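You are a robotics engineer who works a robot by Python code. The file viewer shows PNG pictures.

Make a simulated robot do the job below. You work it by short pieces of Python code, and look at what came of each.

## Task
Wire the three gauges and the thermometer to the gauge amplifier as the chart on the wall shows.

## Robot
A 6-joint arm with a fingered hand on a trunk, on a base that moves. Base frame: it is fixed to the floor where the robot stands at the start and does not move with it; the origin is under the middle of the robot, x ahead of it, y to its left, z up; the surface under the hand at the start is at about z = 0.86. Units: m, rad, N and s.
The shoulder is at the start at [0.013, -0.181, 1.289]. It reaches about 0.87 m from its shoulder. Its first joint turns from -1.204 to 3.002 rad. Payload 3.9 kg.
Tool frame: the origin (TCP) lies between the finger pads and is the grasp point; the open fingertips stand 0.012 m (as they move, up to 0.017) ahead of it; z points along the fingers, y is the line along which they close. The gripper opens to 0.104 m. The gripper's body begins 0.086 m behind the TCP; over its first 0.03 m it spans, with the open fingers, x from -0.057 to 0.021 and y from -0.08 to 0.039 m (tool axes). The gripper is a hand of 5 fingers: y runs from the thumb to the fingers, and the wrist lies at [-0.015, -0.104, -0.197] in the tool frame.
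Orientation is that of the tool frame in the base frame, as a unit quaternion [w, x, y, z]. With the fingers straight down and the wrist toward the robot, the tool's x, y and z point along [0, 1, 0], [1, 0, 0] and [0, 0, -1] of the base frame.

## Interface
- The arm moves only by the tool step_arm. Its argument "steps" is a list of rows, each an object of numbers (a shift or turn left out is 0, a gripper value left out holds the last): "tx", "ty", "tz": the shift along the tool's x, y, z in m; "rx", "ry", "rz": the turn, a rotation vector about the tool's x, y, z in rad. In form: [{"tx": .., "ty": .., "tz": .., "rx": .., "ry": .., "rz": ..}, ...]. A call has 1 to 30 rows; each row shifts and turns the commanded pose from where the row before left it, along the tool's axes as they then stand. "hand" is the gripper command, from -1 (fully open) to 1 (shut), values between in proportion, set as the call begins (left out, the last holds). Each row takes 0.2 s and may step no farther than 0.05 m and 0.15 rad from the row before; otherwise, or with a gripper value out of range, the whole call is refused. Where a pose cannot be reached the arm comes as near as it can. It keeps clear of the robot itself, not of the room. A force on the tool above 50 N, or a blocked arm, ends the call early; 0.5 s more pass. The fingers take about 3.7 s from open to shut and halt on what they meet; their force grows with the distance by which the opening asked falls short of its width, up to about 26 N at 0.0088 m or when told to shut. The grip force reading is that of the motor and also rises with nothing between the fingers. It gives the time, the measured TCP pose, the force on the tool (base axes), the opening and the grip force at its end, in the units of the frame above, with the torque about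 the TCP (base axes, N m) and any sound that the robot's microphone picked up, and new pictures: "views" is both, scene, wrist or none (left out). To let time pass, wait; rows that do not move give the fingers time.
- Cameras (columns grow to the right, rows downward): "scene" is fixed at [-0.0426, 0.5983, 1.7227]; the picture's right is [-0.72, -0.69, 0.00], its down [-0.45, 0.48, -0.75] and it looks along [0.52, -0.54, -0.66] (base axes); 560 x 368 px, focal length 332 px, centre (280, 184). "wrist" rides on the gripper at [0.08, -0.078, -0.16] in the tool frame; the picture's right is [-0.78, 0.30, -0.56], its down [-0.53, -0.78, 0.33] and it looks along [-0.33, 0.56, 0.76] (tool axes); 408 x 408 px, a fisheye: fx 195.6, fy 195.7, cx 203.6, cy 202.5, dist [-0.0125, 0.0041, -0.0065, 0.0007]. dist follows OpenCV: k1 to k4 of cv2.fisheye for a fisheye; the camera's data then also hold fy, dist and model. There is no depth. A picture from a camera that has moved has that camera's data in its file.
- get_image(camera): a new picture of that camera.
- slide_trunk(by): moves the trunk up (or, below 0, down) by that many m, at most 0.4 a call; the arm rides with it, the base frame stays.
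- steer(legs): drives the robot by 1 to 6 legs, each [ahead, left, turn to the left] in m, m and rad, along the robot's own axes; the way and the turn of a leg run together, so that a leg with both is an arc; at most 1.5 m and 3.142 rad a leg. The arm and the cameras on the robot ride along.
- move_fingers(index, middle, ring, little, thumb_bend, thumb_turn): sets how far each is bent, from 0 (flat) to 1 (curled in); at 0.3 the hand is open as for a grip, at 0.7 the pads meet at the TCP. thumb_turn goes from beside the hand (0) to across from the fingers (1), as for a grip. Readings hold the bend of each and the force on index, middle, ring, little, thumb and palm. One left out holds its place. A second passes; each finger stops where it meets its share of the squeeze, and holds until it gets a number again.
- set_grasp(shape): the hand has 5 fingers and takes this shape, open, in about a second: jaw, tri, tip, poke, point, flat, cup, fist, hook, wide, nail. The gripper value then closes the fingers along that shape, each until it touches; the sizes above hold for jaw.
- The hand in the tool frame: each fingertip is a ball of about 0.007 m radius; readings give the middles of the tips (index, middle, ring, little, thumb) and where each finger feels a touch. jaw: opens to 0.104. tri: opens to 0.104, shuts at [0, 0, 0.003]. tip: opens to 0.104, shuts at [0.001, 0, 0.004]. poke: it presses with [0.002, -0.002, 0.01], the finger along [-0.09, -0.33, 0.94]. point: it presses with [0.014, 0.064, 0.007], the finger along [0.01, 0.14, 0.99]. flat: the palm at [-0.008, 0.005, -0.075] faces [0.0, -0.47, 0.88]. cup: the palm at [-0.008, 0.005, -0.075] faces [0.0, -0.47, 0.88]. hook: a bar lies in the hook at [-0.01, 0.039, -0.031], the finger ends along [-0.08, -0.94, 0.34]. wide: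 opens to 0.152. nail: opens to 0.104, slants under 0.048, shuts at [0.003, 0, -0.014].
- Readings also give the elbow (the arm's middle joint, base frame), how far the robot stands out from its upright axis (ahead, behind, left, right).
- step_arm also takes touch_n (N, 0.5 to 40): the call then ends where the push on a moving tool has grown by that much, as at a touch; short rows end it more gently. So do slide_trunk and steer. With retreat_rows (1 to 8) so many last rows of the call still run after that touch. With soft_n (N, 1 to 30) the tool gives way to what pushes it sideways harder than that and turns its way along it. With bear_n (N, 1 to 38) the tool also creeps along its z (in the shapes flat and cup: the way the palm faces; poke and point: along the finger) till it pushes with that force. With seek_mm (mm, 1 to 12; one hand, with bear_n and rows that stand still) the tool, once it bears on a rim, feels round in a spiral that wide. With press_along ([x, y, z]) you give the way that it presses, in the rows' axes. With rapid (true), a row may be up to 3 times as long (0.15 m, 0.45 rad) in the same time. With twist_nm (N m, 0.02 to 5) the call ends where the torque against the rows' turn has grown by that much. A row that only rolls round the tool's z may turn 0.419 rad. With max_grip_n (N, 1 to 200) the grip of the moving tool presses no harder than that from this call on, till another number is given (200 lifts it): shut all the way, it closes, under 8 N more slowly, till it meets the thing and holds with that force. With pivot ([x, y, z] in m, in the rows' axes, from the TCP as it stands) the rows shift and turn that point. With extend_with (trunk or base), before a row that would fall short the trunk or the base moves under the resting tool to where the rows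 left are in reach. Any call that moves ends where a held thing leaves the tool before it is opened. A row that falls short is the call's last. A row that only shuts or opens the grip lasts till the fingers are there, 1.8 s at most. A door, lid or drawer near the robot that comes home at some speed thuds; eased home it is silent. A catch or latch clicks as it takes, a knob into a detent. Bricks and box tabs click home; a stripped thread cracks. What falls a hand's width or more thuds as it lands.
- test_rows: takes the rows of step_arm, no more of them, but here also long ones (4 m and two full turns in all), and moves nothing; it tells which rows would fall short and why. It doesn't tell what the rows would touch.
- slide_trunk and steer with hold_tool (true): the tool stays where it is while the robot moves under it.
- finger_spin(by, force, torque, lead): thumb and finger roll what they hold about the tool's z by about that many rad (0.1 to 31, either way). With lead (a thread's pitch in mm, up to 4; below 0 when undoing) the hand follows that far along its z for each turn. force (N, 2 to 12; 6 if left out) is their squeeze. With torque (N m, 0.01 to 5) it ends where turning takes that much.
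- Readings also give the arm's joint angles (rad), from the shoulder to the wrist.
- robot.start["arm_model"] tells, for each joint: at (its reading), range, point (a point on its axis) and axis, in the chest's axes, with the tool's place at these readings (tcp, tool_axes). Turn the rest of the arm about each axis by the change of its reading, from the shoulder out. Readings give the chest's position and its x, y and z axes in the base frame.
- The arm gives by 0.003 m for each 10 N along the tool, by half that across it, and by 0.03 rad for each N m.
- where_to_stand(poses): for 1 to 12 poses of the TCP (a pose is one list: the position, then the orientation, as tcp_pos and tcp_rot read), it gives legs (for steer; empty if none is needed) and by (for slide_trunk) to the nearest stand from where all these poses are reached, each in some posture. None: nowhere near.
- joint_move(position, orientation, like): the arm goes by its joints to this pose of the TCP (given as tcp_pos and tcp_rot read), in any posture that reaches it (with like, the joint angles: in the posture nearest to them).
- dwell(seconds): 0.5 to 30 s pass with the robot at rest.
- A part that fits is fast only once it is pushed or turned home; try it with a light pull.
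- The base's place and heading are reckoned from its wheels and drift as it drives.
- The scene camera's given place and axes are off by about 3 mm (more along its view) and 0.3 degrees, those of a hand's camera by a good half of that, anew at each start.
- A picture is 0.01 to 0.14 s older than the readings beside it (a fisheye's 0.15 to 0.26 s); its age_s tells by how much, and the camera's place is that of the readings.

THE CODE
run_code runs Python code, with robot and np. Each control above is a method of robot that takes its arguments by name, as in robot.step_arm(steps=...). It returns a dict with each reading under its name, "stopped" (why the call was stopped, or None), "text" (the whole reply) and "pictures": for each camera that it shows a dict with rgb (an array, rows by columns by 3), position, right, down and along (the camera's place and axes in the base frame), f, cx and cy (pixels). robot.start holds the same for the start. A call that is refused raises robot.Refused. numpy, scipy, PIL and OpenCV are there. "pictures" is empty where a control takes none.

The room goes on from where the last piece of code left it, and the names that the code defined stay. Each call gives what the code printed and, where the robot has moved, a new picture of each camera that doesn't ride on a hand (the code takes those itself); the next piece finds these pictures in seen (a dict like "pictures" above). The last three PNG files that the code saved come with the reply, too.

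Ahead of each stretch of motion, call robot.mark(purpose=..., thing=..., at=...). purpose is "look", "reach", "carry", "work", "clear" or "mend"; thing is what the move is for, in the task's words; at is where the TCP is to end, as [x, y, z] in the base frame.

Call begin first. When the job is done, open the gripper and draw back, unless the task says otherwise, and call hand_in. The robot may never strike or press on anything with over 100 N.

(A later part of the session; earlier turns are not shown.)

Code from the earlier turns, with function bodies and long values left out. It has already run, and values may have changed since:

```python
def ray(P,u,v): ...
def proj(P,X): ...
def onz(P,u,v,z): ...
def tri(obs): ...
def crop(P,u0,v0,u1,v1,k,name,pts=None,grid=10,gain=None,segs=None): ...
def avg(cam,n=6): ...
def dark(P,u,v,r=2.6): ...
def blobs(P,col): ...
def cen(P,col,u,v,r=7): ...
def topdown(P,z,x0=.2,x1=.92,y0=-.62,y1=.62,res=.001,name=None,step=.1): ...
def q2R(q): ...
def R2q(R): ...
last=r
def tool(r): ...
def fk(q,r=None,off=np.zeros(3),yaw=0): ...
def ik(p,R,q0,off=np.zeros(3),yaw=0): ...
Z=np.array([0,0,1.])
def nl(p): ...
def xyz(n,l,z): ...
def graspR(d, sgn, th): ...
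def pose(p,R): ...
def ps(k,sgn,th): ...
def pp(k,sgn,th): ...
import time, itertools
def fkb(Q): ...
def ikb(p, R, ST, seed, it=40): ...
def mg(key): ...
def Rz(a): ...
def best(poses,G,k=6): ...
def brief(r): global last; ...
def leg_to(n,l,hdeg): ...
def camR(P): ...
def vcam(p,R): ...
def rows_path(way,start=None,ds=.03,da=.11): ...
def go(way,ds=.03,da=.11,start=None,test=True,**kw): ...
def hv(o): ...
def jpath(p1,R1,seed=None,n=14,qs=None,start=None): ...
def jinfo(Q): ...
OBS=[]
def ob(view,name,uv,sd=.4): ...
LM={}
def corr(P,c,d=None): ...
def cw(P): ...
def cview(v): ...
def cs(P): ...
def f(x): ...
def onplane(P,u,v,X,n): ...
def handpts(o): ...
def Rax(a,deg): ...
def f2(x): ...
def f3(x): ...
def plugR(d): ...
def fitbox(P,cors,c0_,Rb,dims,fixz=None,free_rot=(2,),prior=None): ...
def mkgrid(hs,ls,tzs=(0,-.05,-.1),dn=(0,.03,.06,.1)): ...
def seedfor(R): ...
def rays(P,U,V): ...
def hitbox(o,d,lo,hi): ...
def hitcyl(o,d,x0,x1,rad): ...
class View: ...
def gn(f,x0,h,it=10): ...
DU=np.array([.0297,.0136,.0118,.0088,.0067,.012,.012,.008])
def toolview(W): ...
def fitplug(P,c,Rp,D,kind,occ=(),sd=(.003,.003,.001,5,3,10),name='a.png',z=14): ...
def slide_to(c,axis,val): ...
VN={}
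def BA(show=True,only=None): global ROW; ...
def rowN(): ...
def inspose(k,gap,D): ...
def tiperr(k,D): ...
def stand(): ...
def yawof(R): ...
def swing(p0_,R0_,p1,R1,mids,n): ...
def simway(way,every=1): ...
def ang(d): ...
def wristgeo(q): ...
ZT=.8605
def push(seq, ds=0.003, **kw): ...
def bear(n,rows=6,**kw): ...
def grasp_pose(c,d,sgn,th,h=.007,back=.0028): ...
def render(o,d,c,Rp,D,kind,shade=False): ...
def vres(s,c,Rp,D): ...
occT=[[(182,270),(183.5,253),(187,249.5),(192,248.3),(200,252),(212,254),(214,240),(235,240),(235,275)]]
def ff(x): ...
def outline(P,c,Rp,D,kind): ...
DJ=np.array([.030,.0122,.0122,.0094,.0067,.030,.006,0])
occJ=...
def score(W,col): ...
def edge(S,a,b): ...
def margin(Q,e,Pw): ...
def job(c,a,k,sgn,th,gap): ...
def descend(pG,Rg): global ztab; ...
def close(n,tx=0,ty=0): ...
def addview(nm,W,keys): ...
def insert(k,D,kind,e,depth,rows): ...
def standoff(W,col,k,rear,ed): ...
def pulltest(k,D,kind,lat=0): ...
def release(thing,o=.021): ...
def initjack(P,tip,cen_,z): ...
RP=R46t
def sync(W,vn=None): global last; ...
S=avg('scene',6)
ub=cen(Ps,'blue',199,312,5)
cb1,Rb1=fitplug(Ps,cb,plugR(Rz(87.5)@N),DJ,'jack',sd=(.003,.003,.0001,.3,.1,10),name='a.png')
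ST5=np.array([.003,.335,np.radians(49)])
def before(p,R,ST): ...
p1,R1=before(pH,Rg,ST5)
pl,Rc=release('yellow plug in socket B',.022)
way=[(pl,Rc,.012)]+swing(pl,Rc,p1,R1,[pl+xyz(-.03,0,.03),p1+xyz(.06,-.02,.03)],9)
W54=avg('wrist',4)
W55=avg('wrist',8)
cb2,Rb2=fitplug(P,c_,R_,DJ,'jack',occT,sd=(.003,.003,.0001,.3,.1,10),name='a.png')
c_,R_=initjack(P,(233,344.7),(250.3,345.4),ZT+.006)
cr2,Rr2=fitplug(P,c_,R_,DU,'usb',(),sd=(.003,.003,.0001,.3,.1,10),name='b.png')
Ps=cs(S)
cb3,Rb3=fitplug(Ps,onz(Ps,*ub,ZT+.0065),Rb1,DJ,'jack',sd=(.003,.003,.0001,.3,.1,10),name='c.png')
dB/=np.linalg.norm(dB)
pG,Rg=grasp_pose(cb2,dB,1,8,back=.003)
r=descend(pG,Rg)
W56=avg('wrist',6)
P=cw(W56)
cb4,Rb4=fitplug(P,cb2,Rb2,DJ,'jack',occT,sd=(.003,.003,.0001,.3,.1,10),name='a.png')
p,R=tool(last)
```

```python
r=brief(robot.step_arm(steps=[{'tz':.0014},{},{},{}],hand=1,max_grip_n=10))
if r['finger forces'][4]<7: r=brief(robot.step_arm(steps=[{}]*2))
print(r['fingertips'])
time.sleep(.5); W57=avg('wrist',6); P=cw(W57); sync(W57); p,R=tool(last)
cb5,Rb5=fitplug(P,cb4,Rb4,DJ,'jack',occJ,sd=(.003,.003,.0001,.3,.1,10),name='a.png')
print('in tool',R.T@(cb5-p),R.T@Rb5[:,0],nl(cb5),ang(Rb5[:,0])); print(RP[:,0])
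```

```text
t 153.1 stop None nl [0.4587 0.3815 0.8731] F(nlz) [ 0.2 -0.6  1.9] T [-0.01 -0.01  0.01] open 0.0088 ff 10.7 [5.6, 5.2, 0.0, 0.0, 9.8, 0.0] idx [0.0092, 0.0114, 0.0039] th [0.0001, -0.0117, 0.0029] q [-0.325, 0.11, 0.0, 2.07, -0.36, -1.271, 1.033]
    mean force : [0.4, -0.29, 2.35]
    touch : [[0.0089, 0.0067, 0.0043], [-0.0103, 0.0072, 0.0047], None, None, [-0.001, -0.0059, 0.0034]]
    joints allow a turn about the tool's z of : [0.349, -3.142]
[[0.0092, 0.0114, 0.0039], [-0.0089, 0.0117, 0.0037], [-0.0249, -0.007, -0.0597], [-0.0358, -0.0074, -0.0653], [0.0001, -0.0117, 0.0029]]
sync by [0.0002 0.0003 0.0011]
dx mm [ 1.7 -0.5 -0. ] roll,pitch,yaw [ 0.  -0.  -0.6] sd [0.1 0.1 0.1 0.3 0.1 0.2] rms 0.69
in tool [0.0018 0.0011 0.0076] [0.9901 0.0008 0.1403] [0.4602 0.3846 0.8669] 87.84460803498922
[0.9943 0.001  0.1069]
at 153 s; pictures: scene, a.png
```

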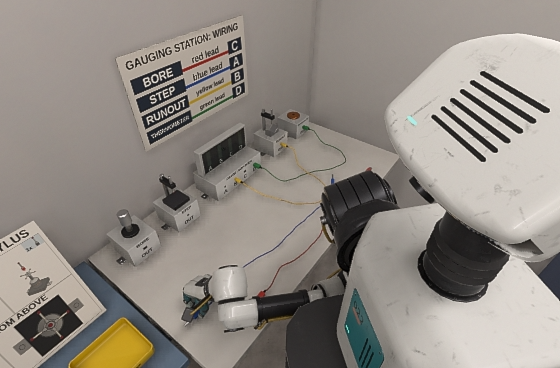

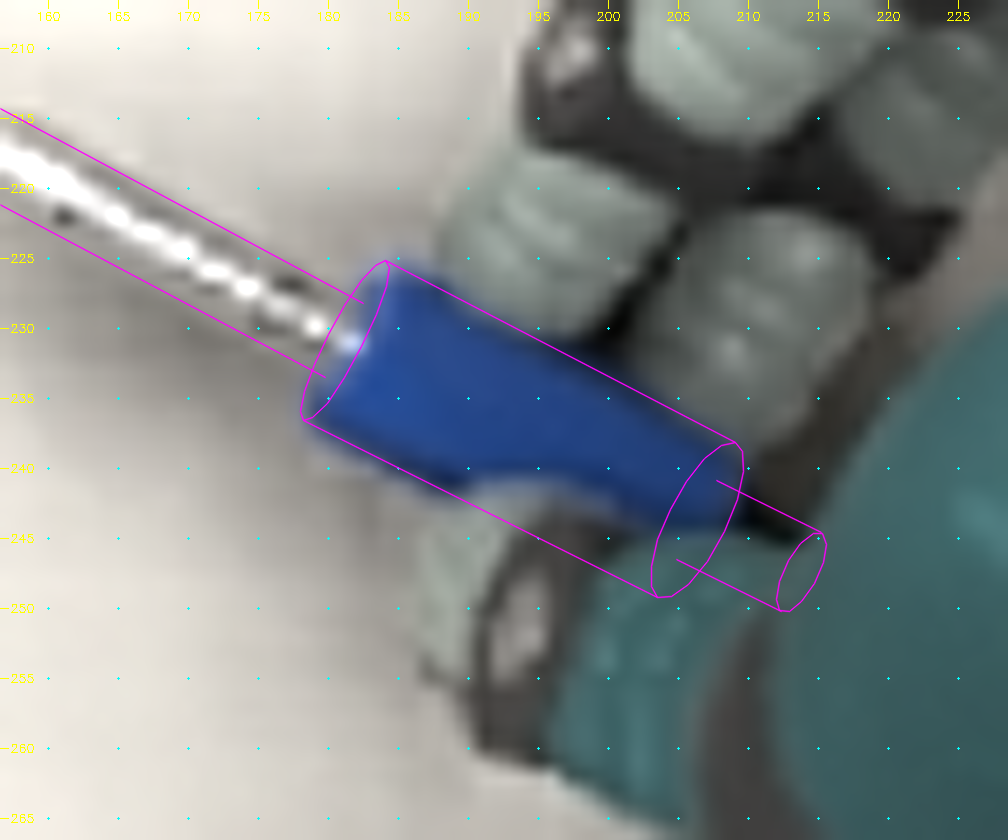

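```python
cP=np.array([.0025,.0003,.0063]); RP=R.T@Rb5
pI,RI=inspose('STEP',.012,DJ)
pc,Rc=tool(last); pl=pc+.022*Z
pV=pI+xyz(-.042,.018,.004); RV=Rz(26)@RI
way=[(pl,Rc,.008)]+swing(pl,Rc,pV,RV,[pl+xyz(.02,-.03,.035),pV+xyz(-.06,.04,.005)],12)
simway(way+swing(pV,RV,pI,RI,[],4)); t=go(way,ds=.05,da=.15,test='only')
```

```text
0 [0.459 0.382 0.896] [-0.31  0.16  0.    2.14 -0.32 -1.34  1.03] [0.] sv [-0.097] elb [0.13 0.14 1.02] wr [0.35 0.34 1.09] cam [0.38 0.44 1.06]
1 [0.465 0.373 0.904] [-0.3   0.18  0.    2.15 -0.34 -1.41  1.11] [0.] sv [-0.094] elb [0.14 0.14 1.02] wr [0.36 0.34 1.1 ] cam [0.4  0.44 1.07]
2 [0.474 0.361 0.91 ] [-0.29  0.22  0.    2.15 -0.34 -1.47  1.2 ] [0.] sv [-0.091] elb [0.15 0.13 1.02] wr [0.36 0.34 1.1 ] cam [0.41 0.43 1.08]
3 [0.485 0.346 0.915] [-0.29  0.28  0.    2.15 -0.31 -1.52  1.31] [0.] sv [-0.087] elb [0.17 0.12 1.03] wr [0.37 0.34 1.11] cam [0.43 0.42 1.08]
4 [0.498 0.33  0.918] [-0.29  0.36  0.    2.14 -0.27 -1.57  1.42] [0.] sv [-0.082] elb [0.19 0.1  1.03] wr [0.38 0.33 1.11] cam [0.45 0.41 1.09]
5 [0.512 0.312 0.92 ] [-0.3   0.44  0.    2.13 -0.22 -1.62  1.55] [0.] sv [-0.076] elb [0.21 0.09 1.05] wr [0.4  0.32 1.11] cam [0.47 0.4  1.09]
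6 [0.527 0.293 0.921] [-0.31  0.54  0.    2.11 -0.15 -1.65  1.67] [0.] sv [-0.07] elb [0.23 0.07 1.06] wr [0.42 0.31 1.11] cam [0.49 0.38 1.09]
7 [0.543 0.275 0.921] [-0.32  0.63  0.    2.08 -0.07 -1.67  1.8 ] [0.] sv [-0.065] elb [0.25 0.06 1.08] wr [0.43 0.31 1.11] cam [0.52 0.37 1.09]
8 [0.56  0.256 0.921] [-0.33  0.72  0.    2.04  0.01 -1.68  1.92] [0.] sv [-0.06] elb [0.27 0.05 1.09] wr [0.45 0.3  1.11] cam [0.54 0.35 1.09]
9 [0.576 0.239 0.92 ] [-0.33  0.79  0.    1.99  0.09 -1.69  2.01] [0.] sv [-0.057] elb [0.29 0.04 1.11] wr [0.47 0.29 1.11] cam [0.57 0.34 1.09]
10 [0.593 0.223 0.918] [-0.31  0.83  0.    1.93  0.15 -1.69  2.08] [0.] sv [-0.056] elb [0.3  0.04 1.12] wr [0.5  0.28 1.11] cam [0.59 0.32 1.09]
11 [0.609 0.209 0.917] [-0.27  0.86  0.    1.86  0.19 -1.7   2.13] [0.] sv [-0.057] elb [0.31 0.04 1.12] wr [0.52 0.28 1.11] cam [0.62 0.31 1.09]
12 [0.625 0.198 0.916] [-0.22  0.86  0.    1.78  0.22 -1.72  2.15] [0.] sv [-0.061] elb [0.32 0.05 1.12] wr [0.54 0.27 1.11] cam [0.64 0.29 1.08]
13 [0.635 0.193 0.915] [-0.13  0.81  0.    1.69  0.2  -1.78  2.17] [0.] sv [-0.068] elb [0.32 0.07 1.11] wr [0.56 0.28 1.11] cam [0.66 0.29 1.08]
14 [0.646 0.189 0.914] [-0.04  0.78  0.    1.6   0.18 -1.82  2.19] [0.] sv [-0.073] elb [0.33 0.09 1.1 ] wr [0.58 0.28 1.11] cam [0.68 0.28 1.08]
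15 [0.656 0.184 0.913] [ 0.05  0.75  0.    1.49  0.16 -1.85  2.22] [0.] sv [-0.076] elb [0.34 0.11 1.1 ] wr [0.6  0.28 1.11] cam [0.7  0.27 1.08]
16 [0.667 0.18  0.912] [ 0.14  0.73  0.    1.38  0.14 -1.88  2.25] [0.] sv [-0.077] elb [0.35 0.13 1.1 ] wr [0.62 0.28 1.1 ] cam [0.72 0.26 1.08]
15 rows; every row is in reach
fingertips at the last pose, as now bent (base frame): [[0.613, 0.261, 0.911], [0.598, 0.251, 0.91], [0.567, 0.254, 0.97], [0.557, 0.248, 0.974], [0.593, 0.276, 0.911]]
at 153 s; pictures: scene
```

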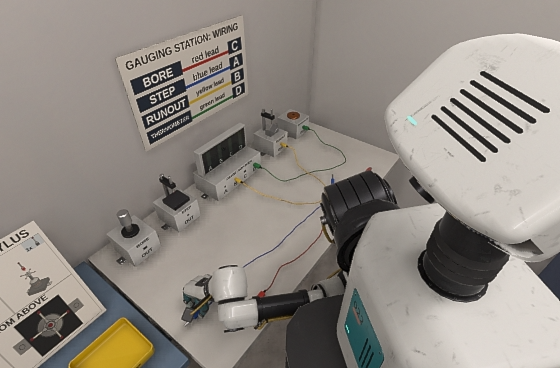

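```python
robot.mark(purpose='carry',thing='blue plug to the STEP gauge socket',at=pI.tolist())
way=[(pl,Rc,.008)]+swing(pl,Rc,pV,RV,[pl+xyz(.04,-.02,.035),pV+xyz(-.06,.045,.005)],12)
r=go(way,ds=.05,da=.15,test=False)
time.sleep(.8); W58=avg('wrist',8); crop(W58,0,0,408,408,3,'a.png')
Pt=toolview(W58); crop(W58,145,200,225,260,12,'b.png',gain=(0,200),grid=5,segs=outline(Pt,cP,RP,DJ,'jack'))
addview('W58',W58,['STEP'])
```

```text
t 156.6 stop None nl [0.6248 0.1959 0.9142] F(nlz) [-0.1 -0.2 -0.6] T [-0.01 -0.04  0.03] open 0.0088 ff 9.7 [4.7, 4.4, 0.1, 0.0, 8.9, 0.1] idx [0.0091, 0.0115, 0.0039] th [0.0001, -0.0117, 0.0029] q [-0.216, 0.834, 0.0, 1.794, 0.19, -1.751, 2.149]
    touch : [[0.0087, 0.0079, 0.0044], [-0.0089, 0.0076, 0.0034], None, None, [0.0, -0.0069, 0.0041]]
    joints allow a turn about the tool's z of : [0.524, -0.524]
W58 STEP [150.21 159.92] vs [148.77 159.69]
at 157 s; pictures: scene, a.png, b.png, t.png
```

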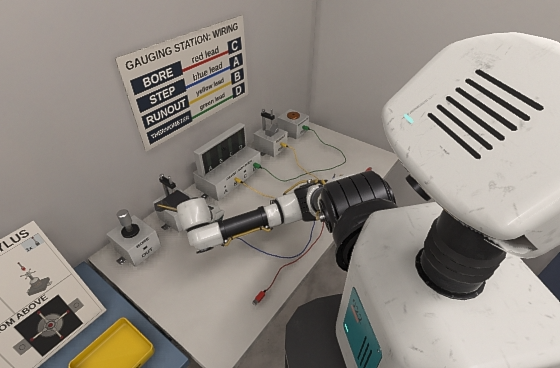

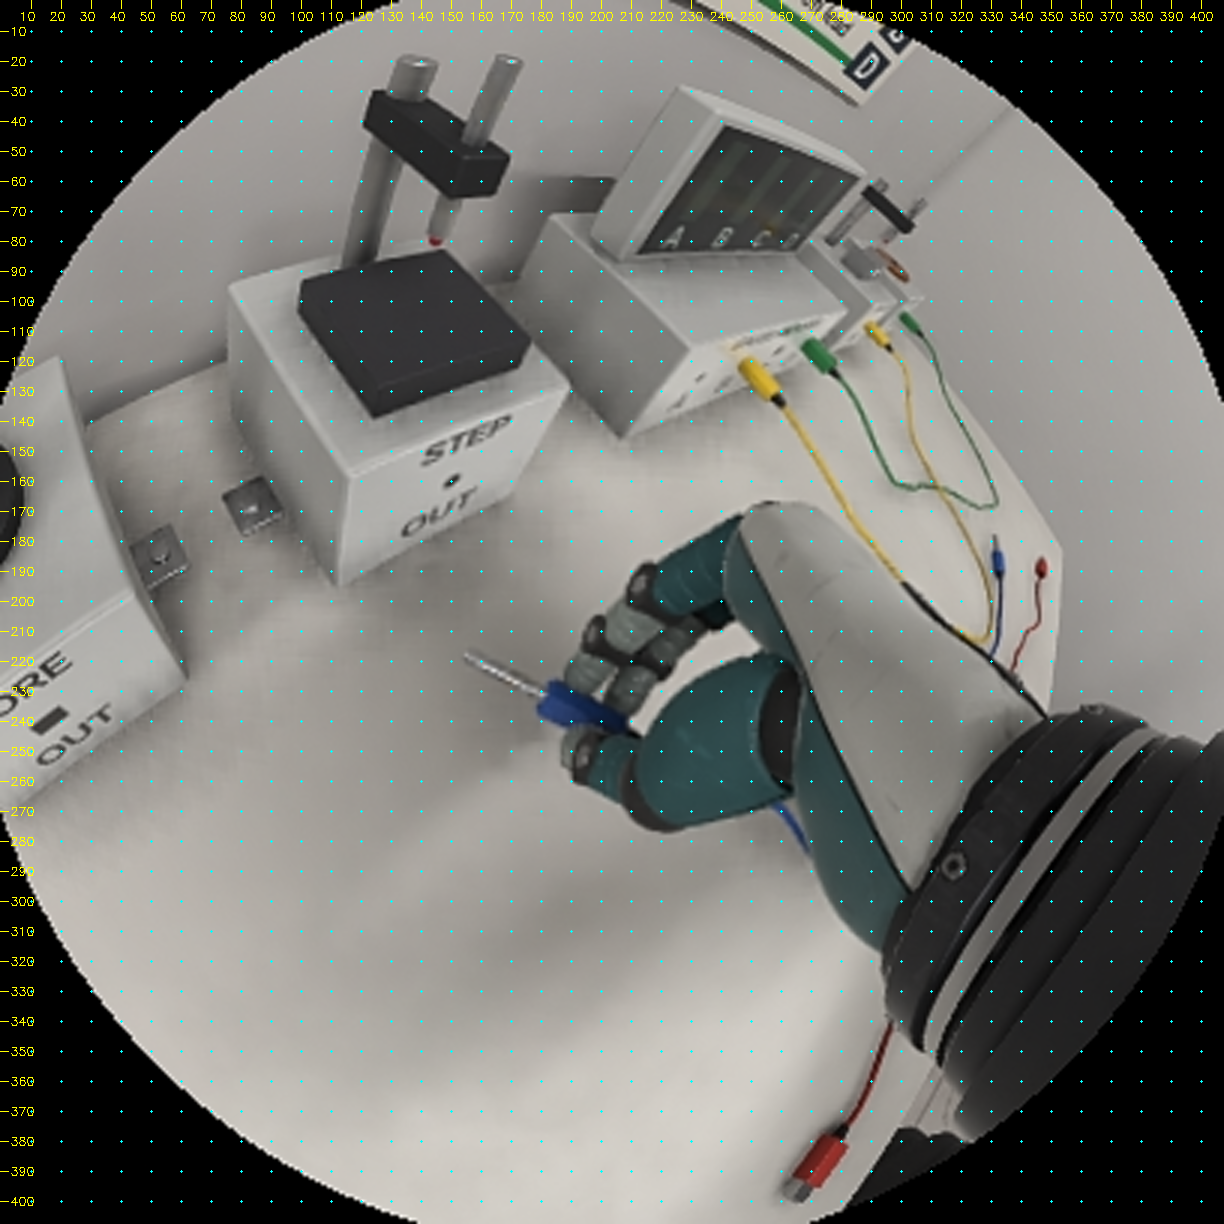

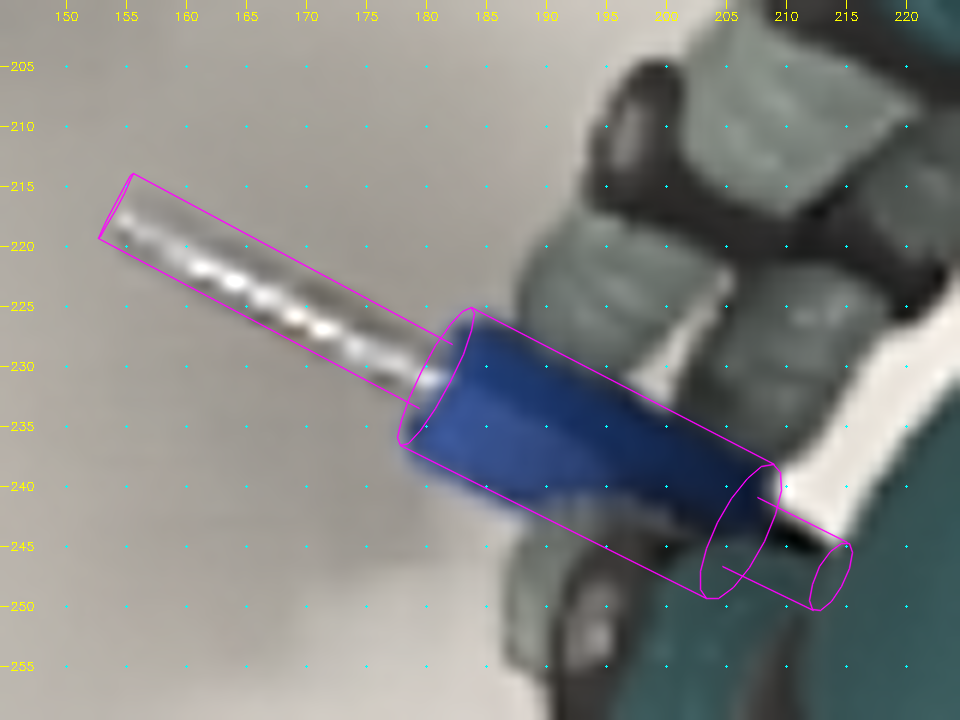

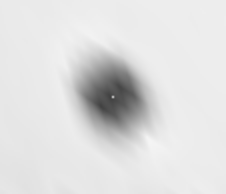

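```python
addview('W58',W58,[('BORE',(16.5,239.5)),('A',(233.3,125.2))])
BA(only=['A','STEP','BORE']); print(VN['W58'])
cP=np.array([.0025,-.0001,.0063])
sync(W58,VN['W58'])
pI,RI=inspose('STEP',.012,DJ); pc,Rc=tool(last)
r=go(swing(pc,Rc,pI,RI,[pI-rowN()*.02],5),ds=.05,da=.15,test=False)
e=tiperr('STEP',DJ)
time.sleep(.8); W59=avg('wrist',8); sync(W59); e=tiperr('STEP',DJ)
P=cw(W59); F=plugR(rowN())
def boxsegs(P,k,hw=.0495):
    s=LM[k]; a=s+F[:,1]*hw; b=s-F[:,1]*hw; up=np.array([0,0,.9405-s[2]]); dn=np.array([0,0,ZT-s[2]])
    return [a+up,b+up,a+dn,b+dn,s]
crop(W59,80,130,240,290,6,'a.png',gain=(0,220),pts=proj(P,boxsegs(P,'STEP')))
crop(W58,80,100,220,220,7,'b.png',gain=(0,220),pts=proj(cw(W58),boxsegs(P,'STEP')))
```

```text
W58 BORE [ 16.09 239.85] vs [ 15.5  240.16]
W58 A [232.92 125.53] vs [231.79 124.51]
W0 {'thBL': (-0.8, 1.5)}
W7 {'RUN': (-0.0, -0.5), 'D': (-0.0, 0.9)}
W10 {'runBL': (-1.3, 1.6)}
W16 {'thTL': (1.8, -1.1)}
W28 {'runBR': (-2.0, -2.0)}
W33 {'stpTR': (-0.6, 1.6)}
mount [ 0.0016  0.0005 -0.0012 -0.0025  0.0023 -0.001 ] [0.0004 0.0004 0.0005 0.0012 0.001  0.0011] row 0.32 [0.7275 0.9059] table z 0.8635
A [0.7277 0.0011 0.9058] [0.8 0.7 0.6]
STEP [0.7263 0.179  0.9059] [0.6 0.6 0.6]
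BORE [0.7255 0.3487 0.9055] [0.6 0.6 0.7]
[-0.0003 -0.0001  0.      0.0005 -0.0003 -0.0005]
sync by [-0.0001  0.001   0.0018]
t 158.5 stop None nl [0.6676 0.1782 0.9096] F(nlz) [ 0.2 -0.5  0.4] T [-0.01  0.    0.  ] open 0.0088 ff 10.3 [4.7, 4.4, 0.0, 0.0, 9.0, 0.0] idx [0.0091, 0.0115, 0.0039] th [0.0001, -0.0117, 0.0029] q [0.12, 0.721, 0.0, 1.408, 0.133, -1.899, 2.262]
    touch : [[0.0088, 0.0072, 0.0051], [-0.0089, 0.0071, 0.0043], None, None, [-0.0001, -0.0056, 0.0039]]
    joints allow a turn about the tool's z of : [0.349, -1.222]
tip in socket frame mm [-10.4  -0.   -2.3] angles [0.2 0.1 0.4]
sync by [-0.0011  0.0022  0.0023]
tip in socket frame mm [-11.5   2.1   0.2] angles [ 0.1 -0.   0.4]
at 159 s; pictures: scene, t.png, a.png, b.png
```

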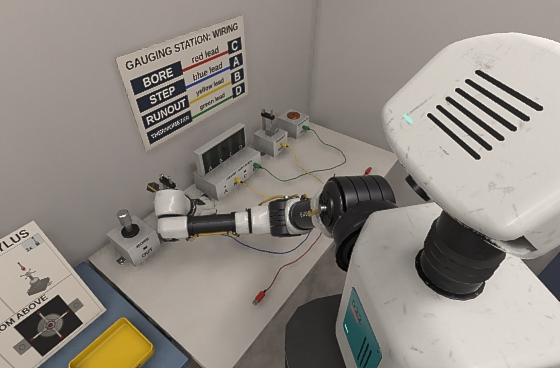

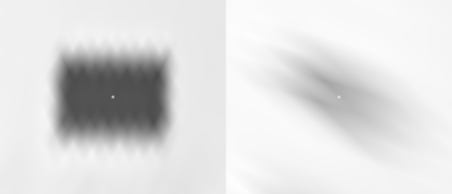

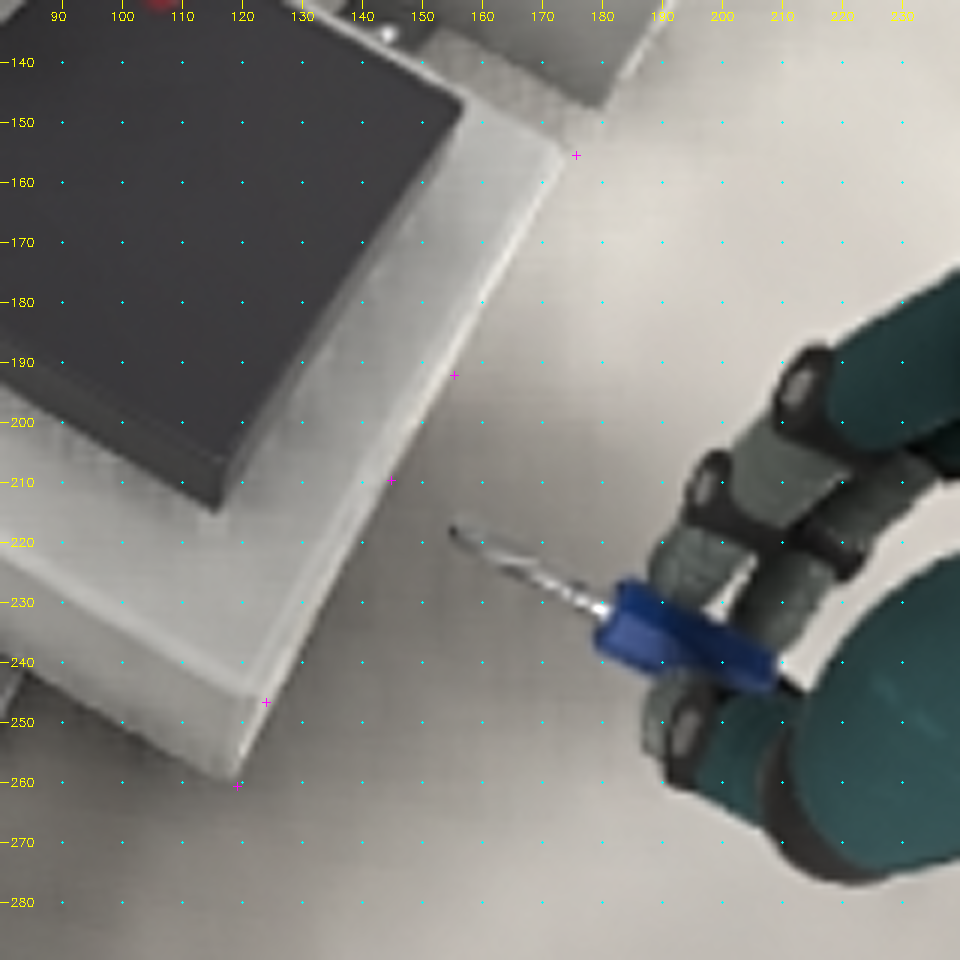

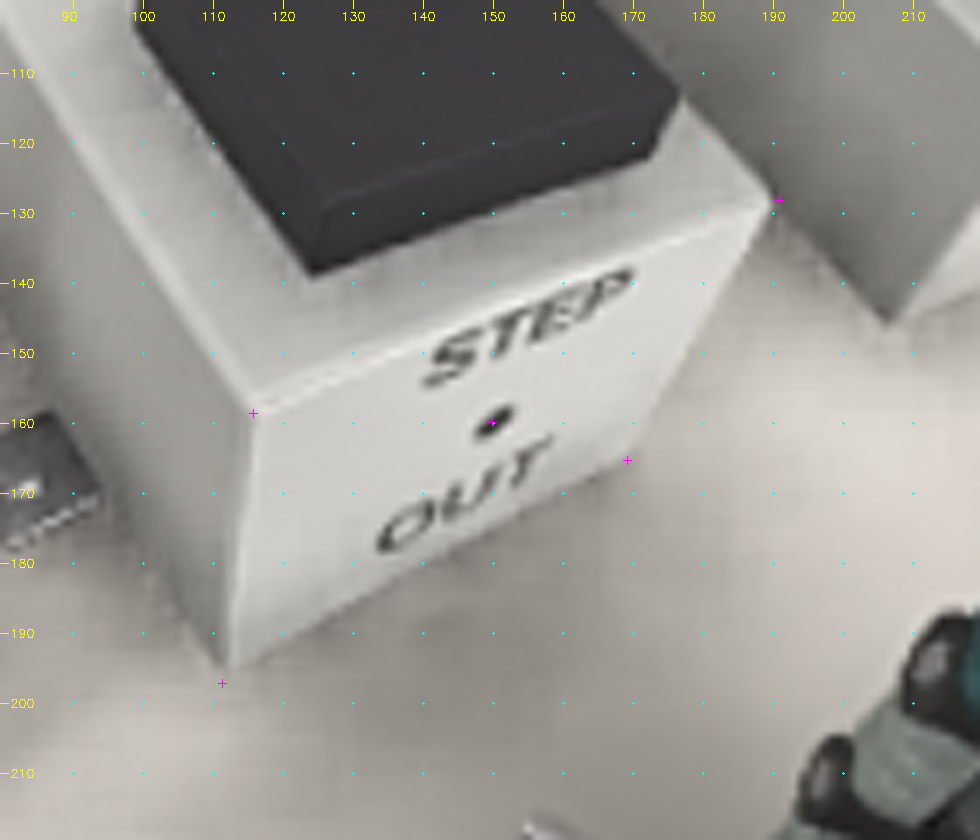

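```python
robot.mark(purpose='work',thing='blue plug into the STEP gauge socket',at=inspose('STEP',-.03,DJ)[0].tolist())
r,e=insert('STEP',DJ,'jack',np.array([e[0],.0021/.8,0]),.012,0)
time.sleep(.5); W60=avg('wrist',4); P=cw(W60); sync(W60); e=tiperr('STEP',DJ)
crop(W60,155,205,225,260,14,'a.png',gain=(0,200),grid=5,segs=outline(P,LM['STEP']-rowN()*(.045-e[0]+.001),plugR(rowN()),DJ,'jack'))
```

```text
t 160.8 stop None nl [0.6893 0.1757 0.9093] F(nlz) [-2.6  0.1  0.9] T [-0.   -0.01  0.  ] open 0.0085 ff 10.3 [4.9, 4.1, 0.1, 0.0, 9.7, 0.1] idx [0.0089, 0.0104, 0.0039] th [-0.0003, -0.0119, 0.0026] q [0.213, 0.705, 0.0, 1.276, 0.087, -1.84, 2.197]
    touch : [[0.0089, 0.0057, 0.0039], [-0.0084, 0.0072, 0.0036], None, None, [-0.001, -0.0068, 0.0047]]
    joints allow a turn about the tool's z of : [1.047, -1.396]
tip in socket frame mm [11.3 -2.5 -2.7] angles [0.2 0.2 0.5]
[[0.0089, 0.0104, 0.0039], [-0.0089, 0.0117, 0.0037], [-0.0251, -0.0035, -0.0644], [-0.0367, -0.0059, -0.0706], [-0.0003, -0.0119, 0.0026]]
sync by [-0.0014  0.0013  0.0005]
tip in socket frame mm [10.  -1.3 -2. ] angles [0.2 0.1 0.4]
at 161 s; pictures: scene, a.png
```

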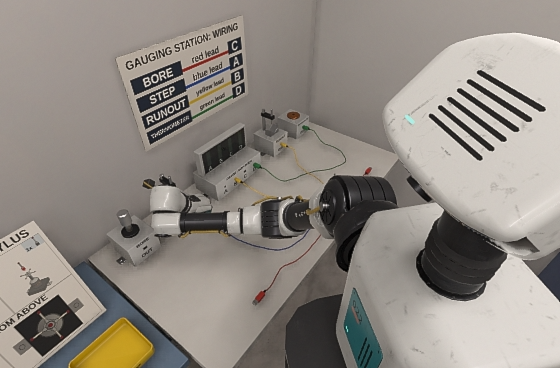

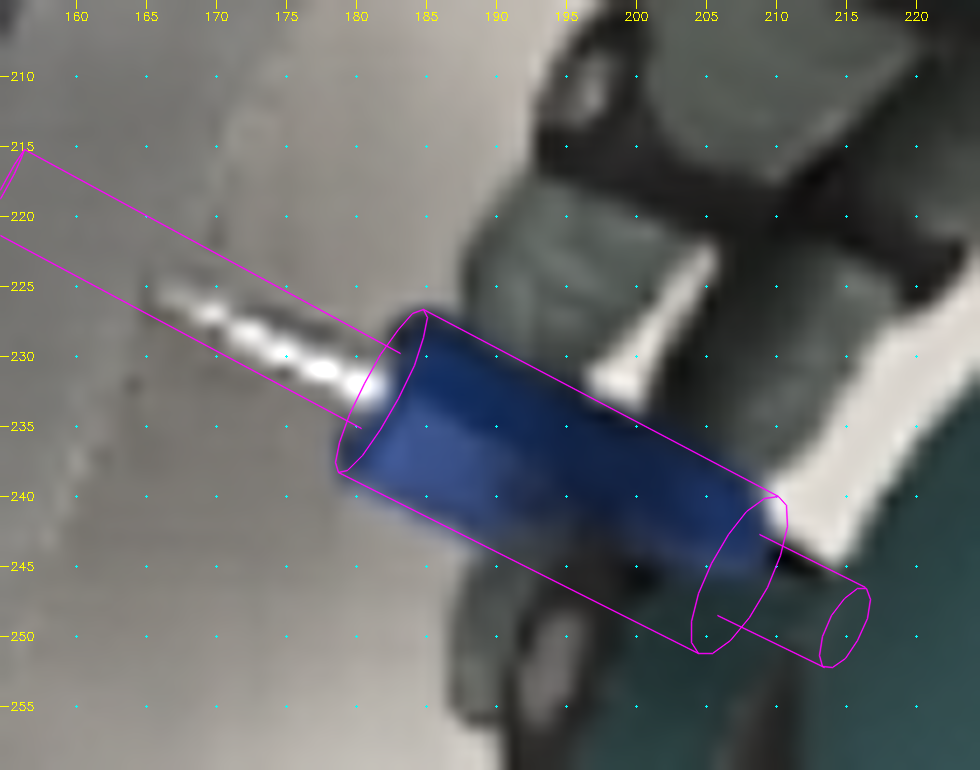

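```python
p,R=tool(last)
r=brief(robot.step_arm(steps=[{'ty':-.0009,'tz':-.0004}]*2+[{}]*15,bear_n=19,press_along=(R.T@rowN()).tolist(),max_grip_n=18,hand=1))
e=tiperr('STEP',DJ)
if 'snap' in r['text']:
    r,W61=pulltest('STEP',DJ,'jack'); e=tiperr('STEP',DJ)
else:
    time.sleep(.4); W61=avg('wrist',4); P=cw(W61)
    crop(W61,155,205,235,270,12,'a.png',gain=(0,200),grid=5,segs=outline(P,LM['STEP']-rowN()*.015,plugR(rowN()),DJ,'jack'))
```

```text
t 164.6 stop None nl [0.7045 0.176  0.9107] F(nlz) [-13.9   1.5   5.4] T [ 0.01  0.04 -0.11] open 0.0064 ff 18.1 [9.9, 7.6, 0.0, 0.0, 19.4, 0.0] idx [0.0078, 0.0093, 0.0031] th [-0.0071, -0.0118, 0.0027] q [0.307, 0.686, 0.0, 1.145, 0.037, -1.796, 2.145]
    mean force : [-12.86, -0.13, 3.45]
    touch : [[0.0067, 0.005, 0.0055], [-0.0102, 0.006, 0.0039], None, None, [-0.0069, -0.0081, 0.0041]]
    joints allow a turn about the tool's z of : [0.698, -3.316]
tip in socket frame mm [26.5 -2.7 -1.4] angles [0.1 0.4 0. ]
at 165 s; pictures: scene, a.png
```

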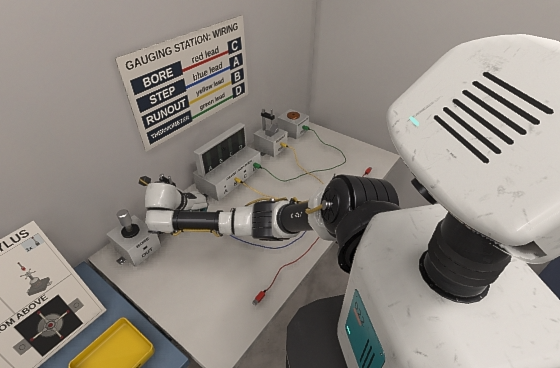

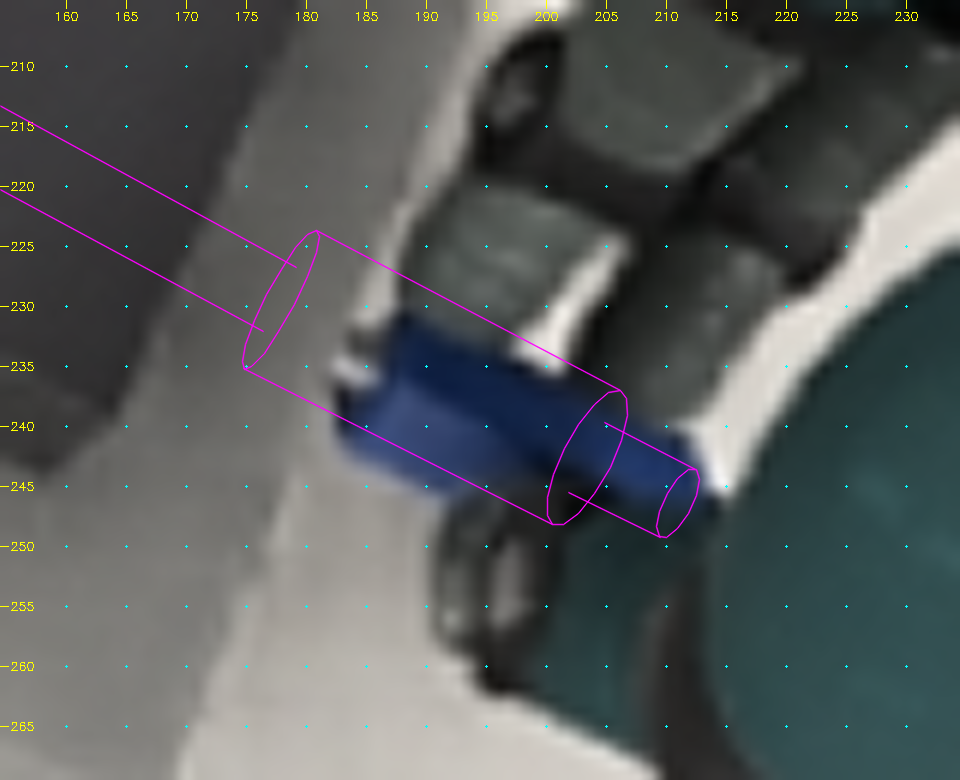

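```python
p,R=tool(last)
r=brief(robot.step_arm(steps=[{'ty':-.001,'tz':-.0008,'rz':.018}]*3+[{}]*12,bear_n=20,press_along=(R.T@rowN()).tolist(),max_grip_n=20,hand=1))
e=tiperr('STEP',DJ)
if 'snap' in r['text']:
    r,W62=pulltest('STEP',DJ,'jack'); e=tiperr('STEP',DJ)
else:
    time.sleep(.4); W62=avg('wrist',4); P=cw(W62)
    crop(W62,155,205,235,270,12,'a.png',gain=(0,200),grid=5,segs=outline(P,LM['STEP']-rowN()*.015,plugR(rowN()),DJ,'jack'))
```

```text
t 168.0 stop None nl [0.7164 0.1805 0.9133] F(nlz) [-22.6  -1.    3.3] T [-0.02  0.04 -0.17] open 0.0052 ff 19.7 [21.2, 10.0, 0.1, 0.0, 18.3, 0.0] idx [0.0066, 0.0089, 0.004] th [-0.0066, -0.0107, 0.0027] q [0.415, 0.663, 0.0, 1.002, -0.003, -1.773, 2.143]
    mean force : [-14.19, -2.6, 1.96]
    touch : [[0.0083, 0.0075, 0.0054], [-0.0086, 0.0072, 0.0054], None, None, [-0.0053, -0.0079, 0.0044]]
    joints allow a turn about the tool's z of : [0.524, -2.094]
    heard : snap
tip in socket frame mm [38.4 -1.3  1. ] angles [ 0.4  0.6 -3.5]
t 169.2 stop None nl [0.714  0.1789 0.9132] F(nlz) [ 3.4 -2.   1.9] T [-0.02 -0.03  0.03] open 0.0051 ff 20.3 [9.6, 10.0, 0.0, 0.0, 16.0, 0.0] idx [0.0083, 0.0095, 0.0042] th [-0.0039, -0.011, 0.0026] q [0.358, 0.674, 0.0, 1.093, 0.016, -1.801, 2.173]
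    touch : [[0.0078, 0.0046, 0.0059], [-0.008, 0.0074, 0.005], None, None, [-0.0044, -0.0062, 0.0037]]
    joints allow a turn about the tool's z of : [0.698, -3.316]
tip in socket frame mm [36.  -2.4  1.5] angles [ 0.3 -0.1 -3.1]
at 169 s; pictures: scene, b.png
```

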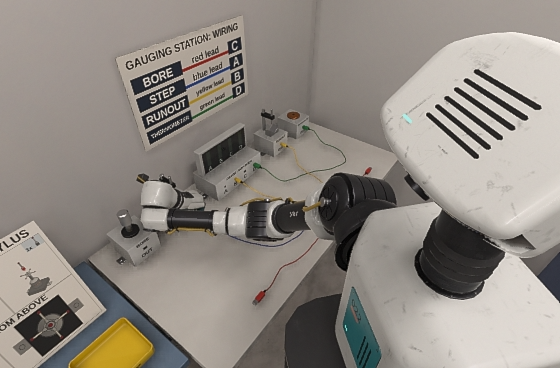

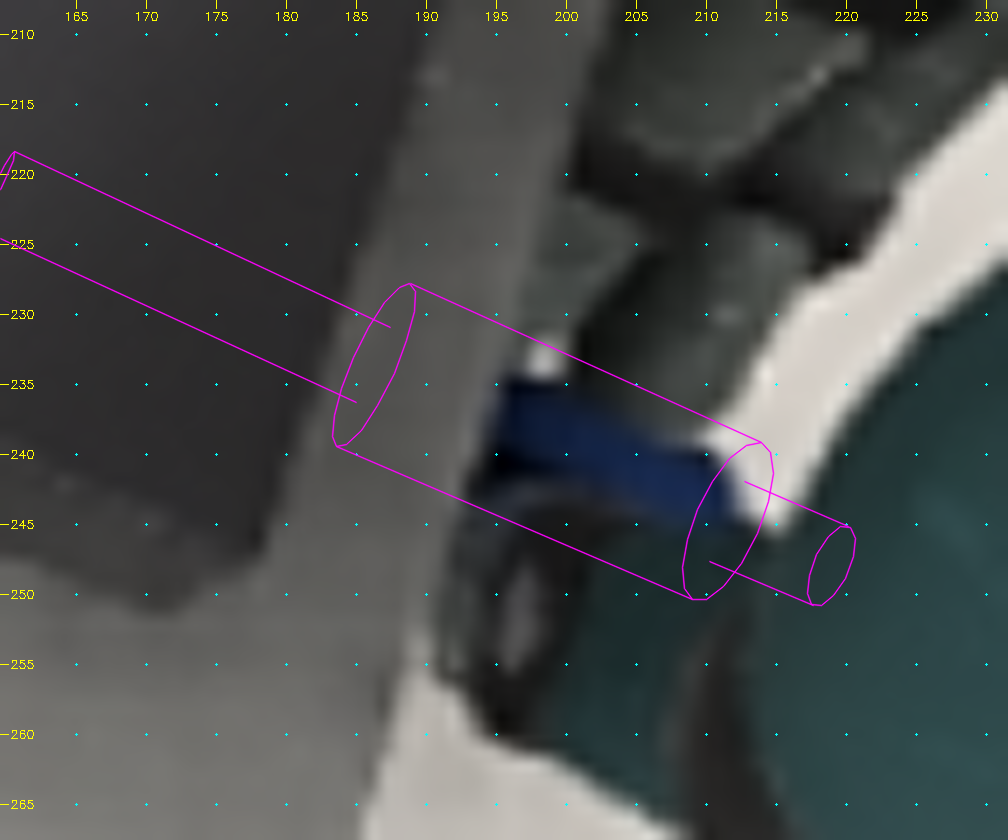

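```python
dR=Rr2[:,0]*[1,1,0]; dR/=np.linalg.norm(dR)
pG,Rg=grasp_pose(cr2+xyz(.0005,.0005,0),dR,1,8,back=.004)
pH=pG+xyz(.004,.004,.034)
pc,Rc=tool(last); pl=pc+xyz(-.008,0,.024)
mk=lambda pl,Rc:[(pl,Rc,.012)]+swing(pl,Rc,pH,Rg,[pl+xyz(-.04,.01,.025),pH+xyz(.12,.04,.05)],16)
way=mk(pl,Rc)
simway(way+[(pG,Rg)]); t=go(way+[(pG,Rg)],ds=.05,da=.15,test='only')
S2=avg('scene',4); topdown(cs(S2),ZT+.003,name='a.png')
```

```text
0 [0.706 0.179 0.937] [ 0.34  0.72  0.    1.17  0.07 -1.86  2.17] [0.] sv [-0.072] elb [0.38 0.17 1.11] wr [0.67 0.28 1.13] cam [0.77 0.25 1.11]
1 [0.697 0.182 0.942] [ 0.24  0.75  0.    1.31  0.12 -1.87  2.14] [0.] sv [-0.073] elb [0.37 0.15 1.11] wr [0.65 0.28 1.14] cam [0.75 0.26 1.11]
2 [0.685 0.186 0.945] [ 0.14  0.79  0.    1.45  0.17 -1.86  2.13] [0.] sv [-0.071] elb [0.36 0.12 1.11] wr [0.63 0.28 1.14] cam [0.73 0.27 1.11]
3 [0.67  0.192 0.948] [ 0.04  0.83  0.    1.58  0.22 -1.85  2.13] [0.] sv [-0.066] elb [0.35 0.1  1.12] wr [0.6  0.28 1.14] cam [0.71 0.28 1.12]
4 [0.652 0.199 0.95 ] [-0.08  0.88  0.    1.71  0.27 -1.83  2.15] [0.] sv [-0.058] elb [0.34 0.07 1.13] wr [0.58 0.28 1.14] cam [0.68 0.29 1.12]
5 [0.633 0.206 0.951] [-0.19  0.94  0.    1.84  0.31 -1.79  2.18] [0.] sv [-0.047] elb [0.34 0.05 1.14] wr [0.55 0.28 1.14] cam [0.65 0.3  1.12]
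6 [0.611 0.214 0.952] [-0.31  1.    0.    1.96  0.34 -1.74  2.22] [0.] sv [-0.036] elb [0.34 0.03 1.16] wr [0.52 0.28 1.15] cam [0.62 0.31 1.12]
7 [0.588 0.222 0.951] [-0.45  1.09  0.    2.06  0.36 -1.68  2.28] [0.] sv [-0.023] elb [0.34 0.01 1.19] wr [0.49 0.28 1.14] cam [0.59 0.32 1.12]
8 [0.564 0.23  0.95 ] [-0.64  1.26  0.    2.17  0.39 -1.57  2.43] [0.] sv [-0.001] elb [ 0.36 -0.    1.24] wr [0.46 0.27 1.14] cam [0.55 0.33 1.12]
9 [0.539 0.237 0.948] [-0.7   1.23  0.    2.24  0.29 -1.55  2.4 ] [0.003] sv [0.] elb [ 0.35 -0.01  1.24] wr [0.43 0.27 1.14] cam [0.52 0.33 1.12]
10 [0.513 0.243 0.945] [-0.77  1.19  0.    2.3   0.19 -1.54  2.35] [0.003] sv [-0.] elb [ 0.33 -0.02  1.23] wr [0.4  0.27 1.14] cam [0.48 0.33 1.11]
11 [0.487 0.248 0.941] [-0.84  1.15  0.    2.35  0.08 -1.5   2.3 ] [0.002] sv [0.] elb [ 0.32 -0.03  1.23] wr [0.37 0.26 1.13] cam [0.45 0.34 1.11]
12 [0.461 0.251 0.936] [-1.    1.24  0.    2.4  -0.01 -1.42  2.39] [0.] sv [0.01] elb [ 0.33 -0.03  1.26] wr [0.35 0.25 1.13] cam [0.41 0.33 1.1 ]
13 [0.435 0.253 0.93 ] [-1.15  1.36  0.    2.42 -0.13 -1.36  2.51] [0.008] sv [0.02] elb [ 0.35 -0.02  1.28] wr [0.32 0.24 1.13] cam [0.38 0.33 1.1 ]
14 [0.41  0.252 0.923] [-1.15  1.38  0.    2.44 -0.26 -1.33  2.53] [0.072] sv [0.021] elb [ 0.36 -0.02  1.29] wr [0.32 0.25 1.14] cam [0.34 0.32 1.09]
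15 [0.385 0.249 0.915] [-1.15  1.34  0.    2.45 -0.41 -1.28  2.49] [0.123] sv [0.018] elb [ 0.35 -0.02  1.28] wr [0.31 0.25 1.14] cam [0.31 0.31 1.08]
16 [0.362 0.243 0.906] [-1.15  1.25  0.    2.44 -0.56 -1.2   2.42] [0.161] sv [0.011] elb [ 0.33 -0.04  1.27] wr [0.29 0.24 1.14] cam [0.28 0.3  1.07]
17 [0.358 0.239 0.872] [-1.15  1.43  0.    2.4  -0.65 -1.27  2.68] [0.251] sv [0.019] elb [ 0.37 -0.01  1.29] wr [0.3  0.25 1.14] cam [0.28 0.3  1.04]
20 rows; every row is in reach
fingertips at the last pose, as now bent (base frame): [[0.333, 0.288, 0.869], [0.337, 0.272, 0.867], [0.326, 0.244, 0.933], [0.326, 0.231, 0.937], [0.315, 0.273, 0.868]]
at 169 s; pictures: scene, a.png
```

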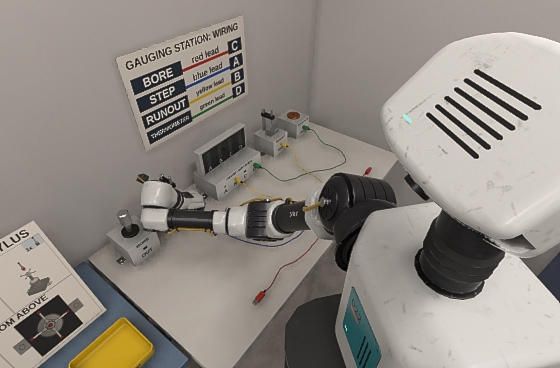

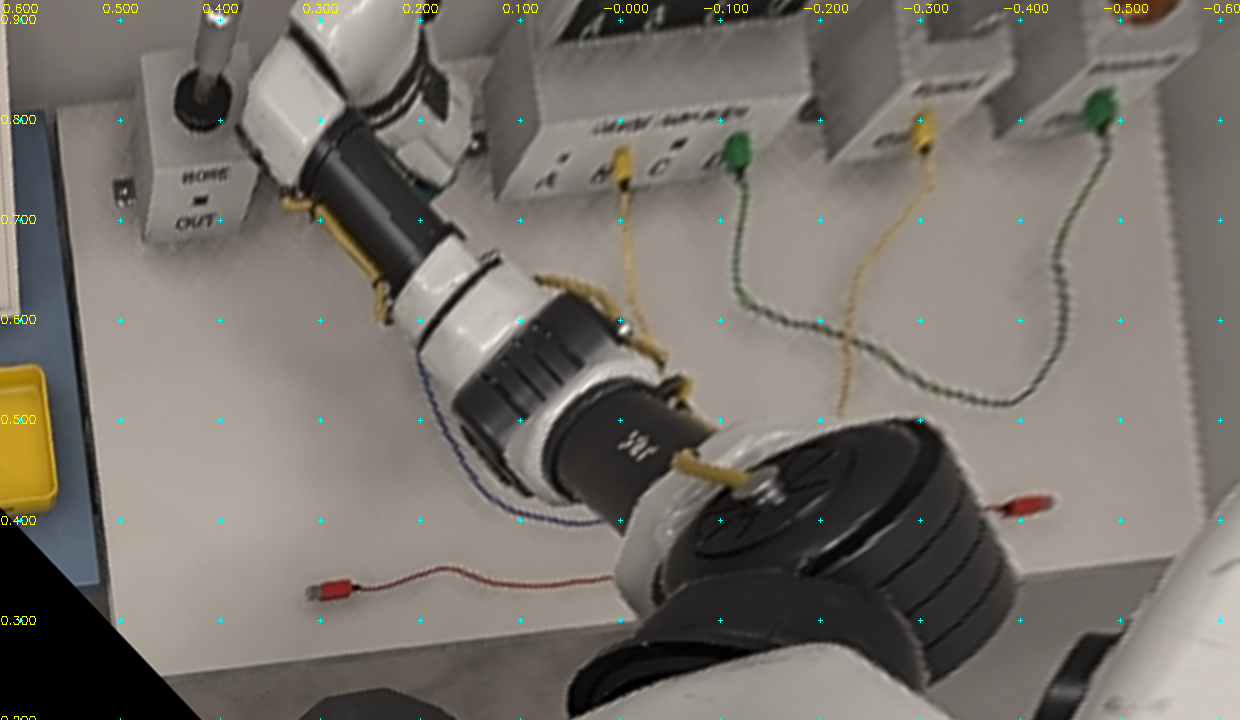

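```python
pH=pG+xyz(.004,.006,.03)
mk=lambda pl,Rc:[(pl,Rc,.012)]+swing(pl,Rc,pH,Rg,[pl+xyz(-.06,.03,.008),pH+xyz(.14,.13,.012)],16)
way=mk(pl,Rc)
simway(way+[(pG,Rg)]); t=go(way+[(pG,Rg)],ds=.05,da=.15,test='only')
```

```text
0 [0.706 0.179 0.937] [ 0.34  0.72  0.    1.17  0.07 -1.86  2.17] [0.] sv [-0.072] elb [0.38 0.17 1.11] wr [0.67 0.28 1.13] cam [0.77 0.25 1.11]
1 [0.694 0.186 0.938] [ 0.24  0.74  0.    1.32  0.11 -1.87  2.15] [0.] sv [-0.075] elb [0.37 0.15 1.11] wr [0.65 0.29 1.13] cam [0.75 0.27 1.11]
2 [0.68  0.196 0.938] [ 0.15  0.75  0.    1.45  0.13 -1.87  2.13] [0.] sv [-0.076] elb [0.36 0.13 1.1 ] wr [0.62 0.29 1.13] cam [0.73 0.28 1.11]
3 [0.664 0.207 0.938] [ 0.07  0.76  0.    1.56  0.14 -1.86  2.1 ] [0.] sv [-0.074] elb [0.35 0.11 1.1 ] wr [0.6  0.3  1.13] cam [0.7  0.3  1.11]
4 [0.647 0.22  0.937] [ 0.    0.76  0.    1.67  0.13 -1.85  2.08] [0.] sv [-0.073] elb [0.33 0.1  1.1 ] wr [0.57 0.3  1.13] cam [0.67 0.31 1.11]
5 [0.628 0.234 0.935] [-0.06  0.74  0.    1.77  0.1  -1.84  2.04] [0.] sv [-0.071] elb [0.32 0.09 1.09] wr [0.54 0.31 1.13] cam [0.65 0.33 1.1 ]
6 [0.608 0.247 0.933] [-0.12  0.71  0.    1.85  0.06 -1.82  1.99] [0.] sv [-0.07] elb [0.31 0.09 1.09] wr [0.52 0.31 1.13] cam [0.62 0.34 1.1 ]
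7 [0.586 0.26  0.93 ] [-0.17  0.68  0.    1.93  0.01 -1.79  1.93] [0.] sv [-0.069] elb [0.29 0.08 1.08] wr [0.49 0.32 1.12] cam [0.58 0.36 1.1 ]
8 [0.564 0.272 0.927] [-0.22  0.63  0.    2.   -0.04 -1.76  1.86] [0.] sv [-0.069] elb [0.27 0.08 1.07] wr [0.46 0.32 1.12] cam [0.55 0.37 1.1 ]
9 [0.541 0.282 0.924] [-0.27  0.58  0.    2.07 -0.11 -1.72  1.78] [0.] sv [-0.069] elb [0.25 0.07 1.06] wr [0.43 0.32 1.12] cam [0.52 0.38 1.09]
10 [0.517 0.289 0.921] [-0.33  0.53  0.    2.13 -0.16 -1.67  1.7 ] [0.] sv [-0.068] elb [0.22 0.07 1.06] wr [0.41 0.31 1.11] cam [0.49 0.38 1.09]
11 [0.492 0.293 0.917] [-0.41  0.48  0.    2.19 -0.22 -1.61  1.62] [0.] sv [-0.068] elb [0.2  0.06 1.06] wr [0.38 0.31 1.11] cam [0.45 0.38 1.09]
12 [0.466 0.293 0.914] [-0.49  0.43  0.    2.25 -0.26 -1.53  1.54] [0.] sv [-0.066] elb [0.17 0.05 1.06] wr [0.35 0.29 1.11] cam [0.42 0.38 1.08]
13 [0.441 0.289 0.911] [-0.59  0.41  0.    2.3  -0.29 -1.44  1.49] [0.] sv [-0.062] elb [0.15 0.03 1.07] wr [0.33 0.28 1.1 ] cam [0.38 0.37 1.08]
14 [0.415 0.28  0.908] [-0.72  0.41  0.    2.35 -0.31 -1.32  1.45] [0.] sv [-0.057] elb [0.12 0.01 1.09] wr [0.3  0.26 1.1 ] cam [0.35 0.35 1.08]
15 [0.388 0.266 0.905] [-0.87  0.44  0.    2.39 -0.35 -1.19  1.48] [0.] sv [-0.049] elb [ 0.11 -0.02  1.13] wr [0.28 0.23 1.1 ] cam [0.32 0.33 1.07]
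16 [0.362 0.245 0.902] [-1.07  0.55  0.    2.39 -0.42 -1.02  1.6 ] [0.] sv [-0.037] elb [ 0.12 -0.06  1.18] wr [0.26 0.2  1.1 ] cam [0.28 0.3  1.07]
17 [0.358 0.239 0.872] [-1.03  0.44  0.    2.29 -0.45 -0.93  1.54] [0.] sv [-0.055] elb [ 0.09 -0.05  1.16] wr [0.25 0.19 1.07] cam [0.28 0.3  1.04]
20 rows; every row is in reach
fingertips at the last pose, as now bent (base frame): [[0.333, 0.288, 0.869], [0.337, 0.272, 0.867], [0.326, 0.244, 0.933], [0.326, 0.231, 0.937], [0.315, 0.273, 0.868]]
at 169 s; pictures: scene
```

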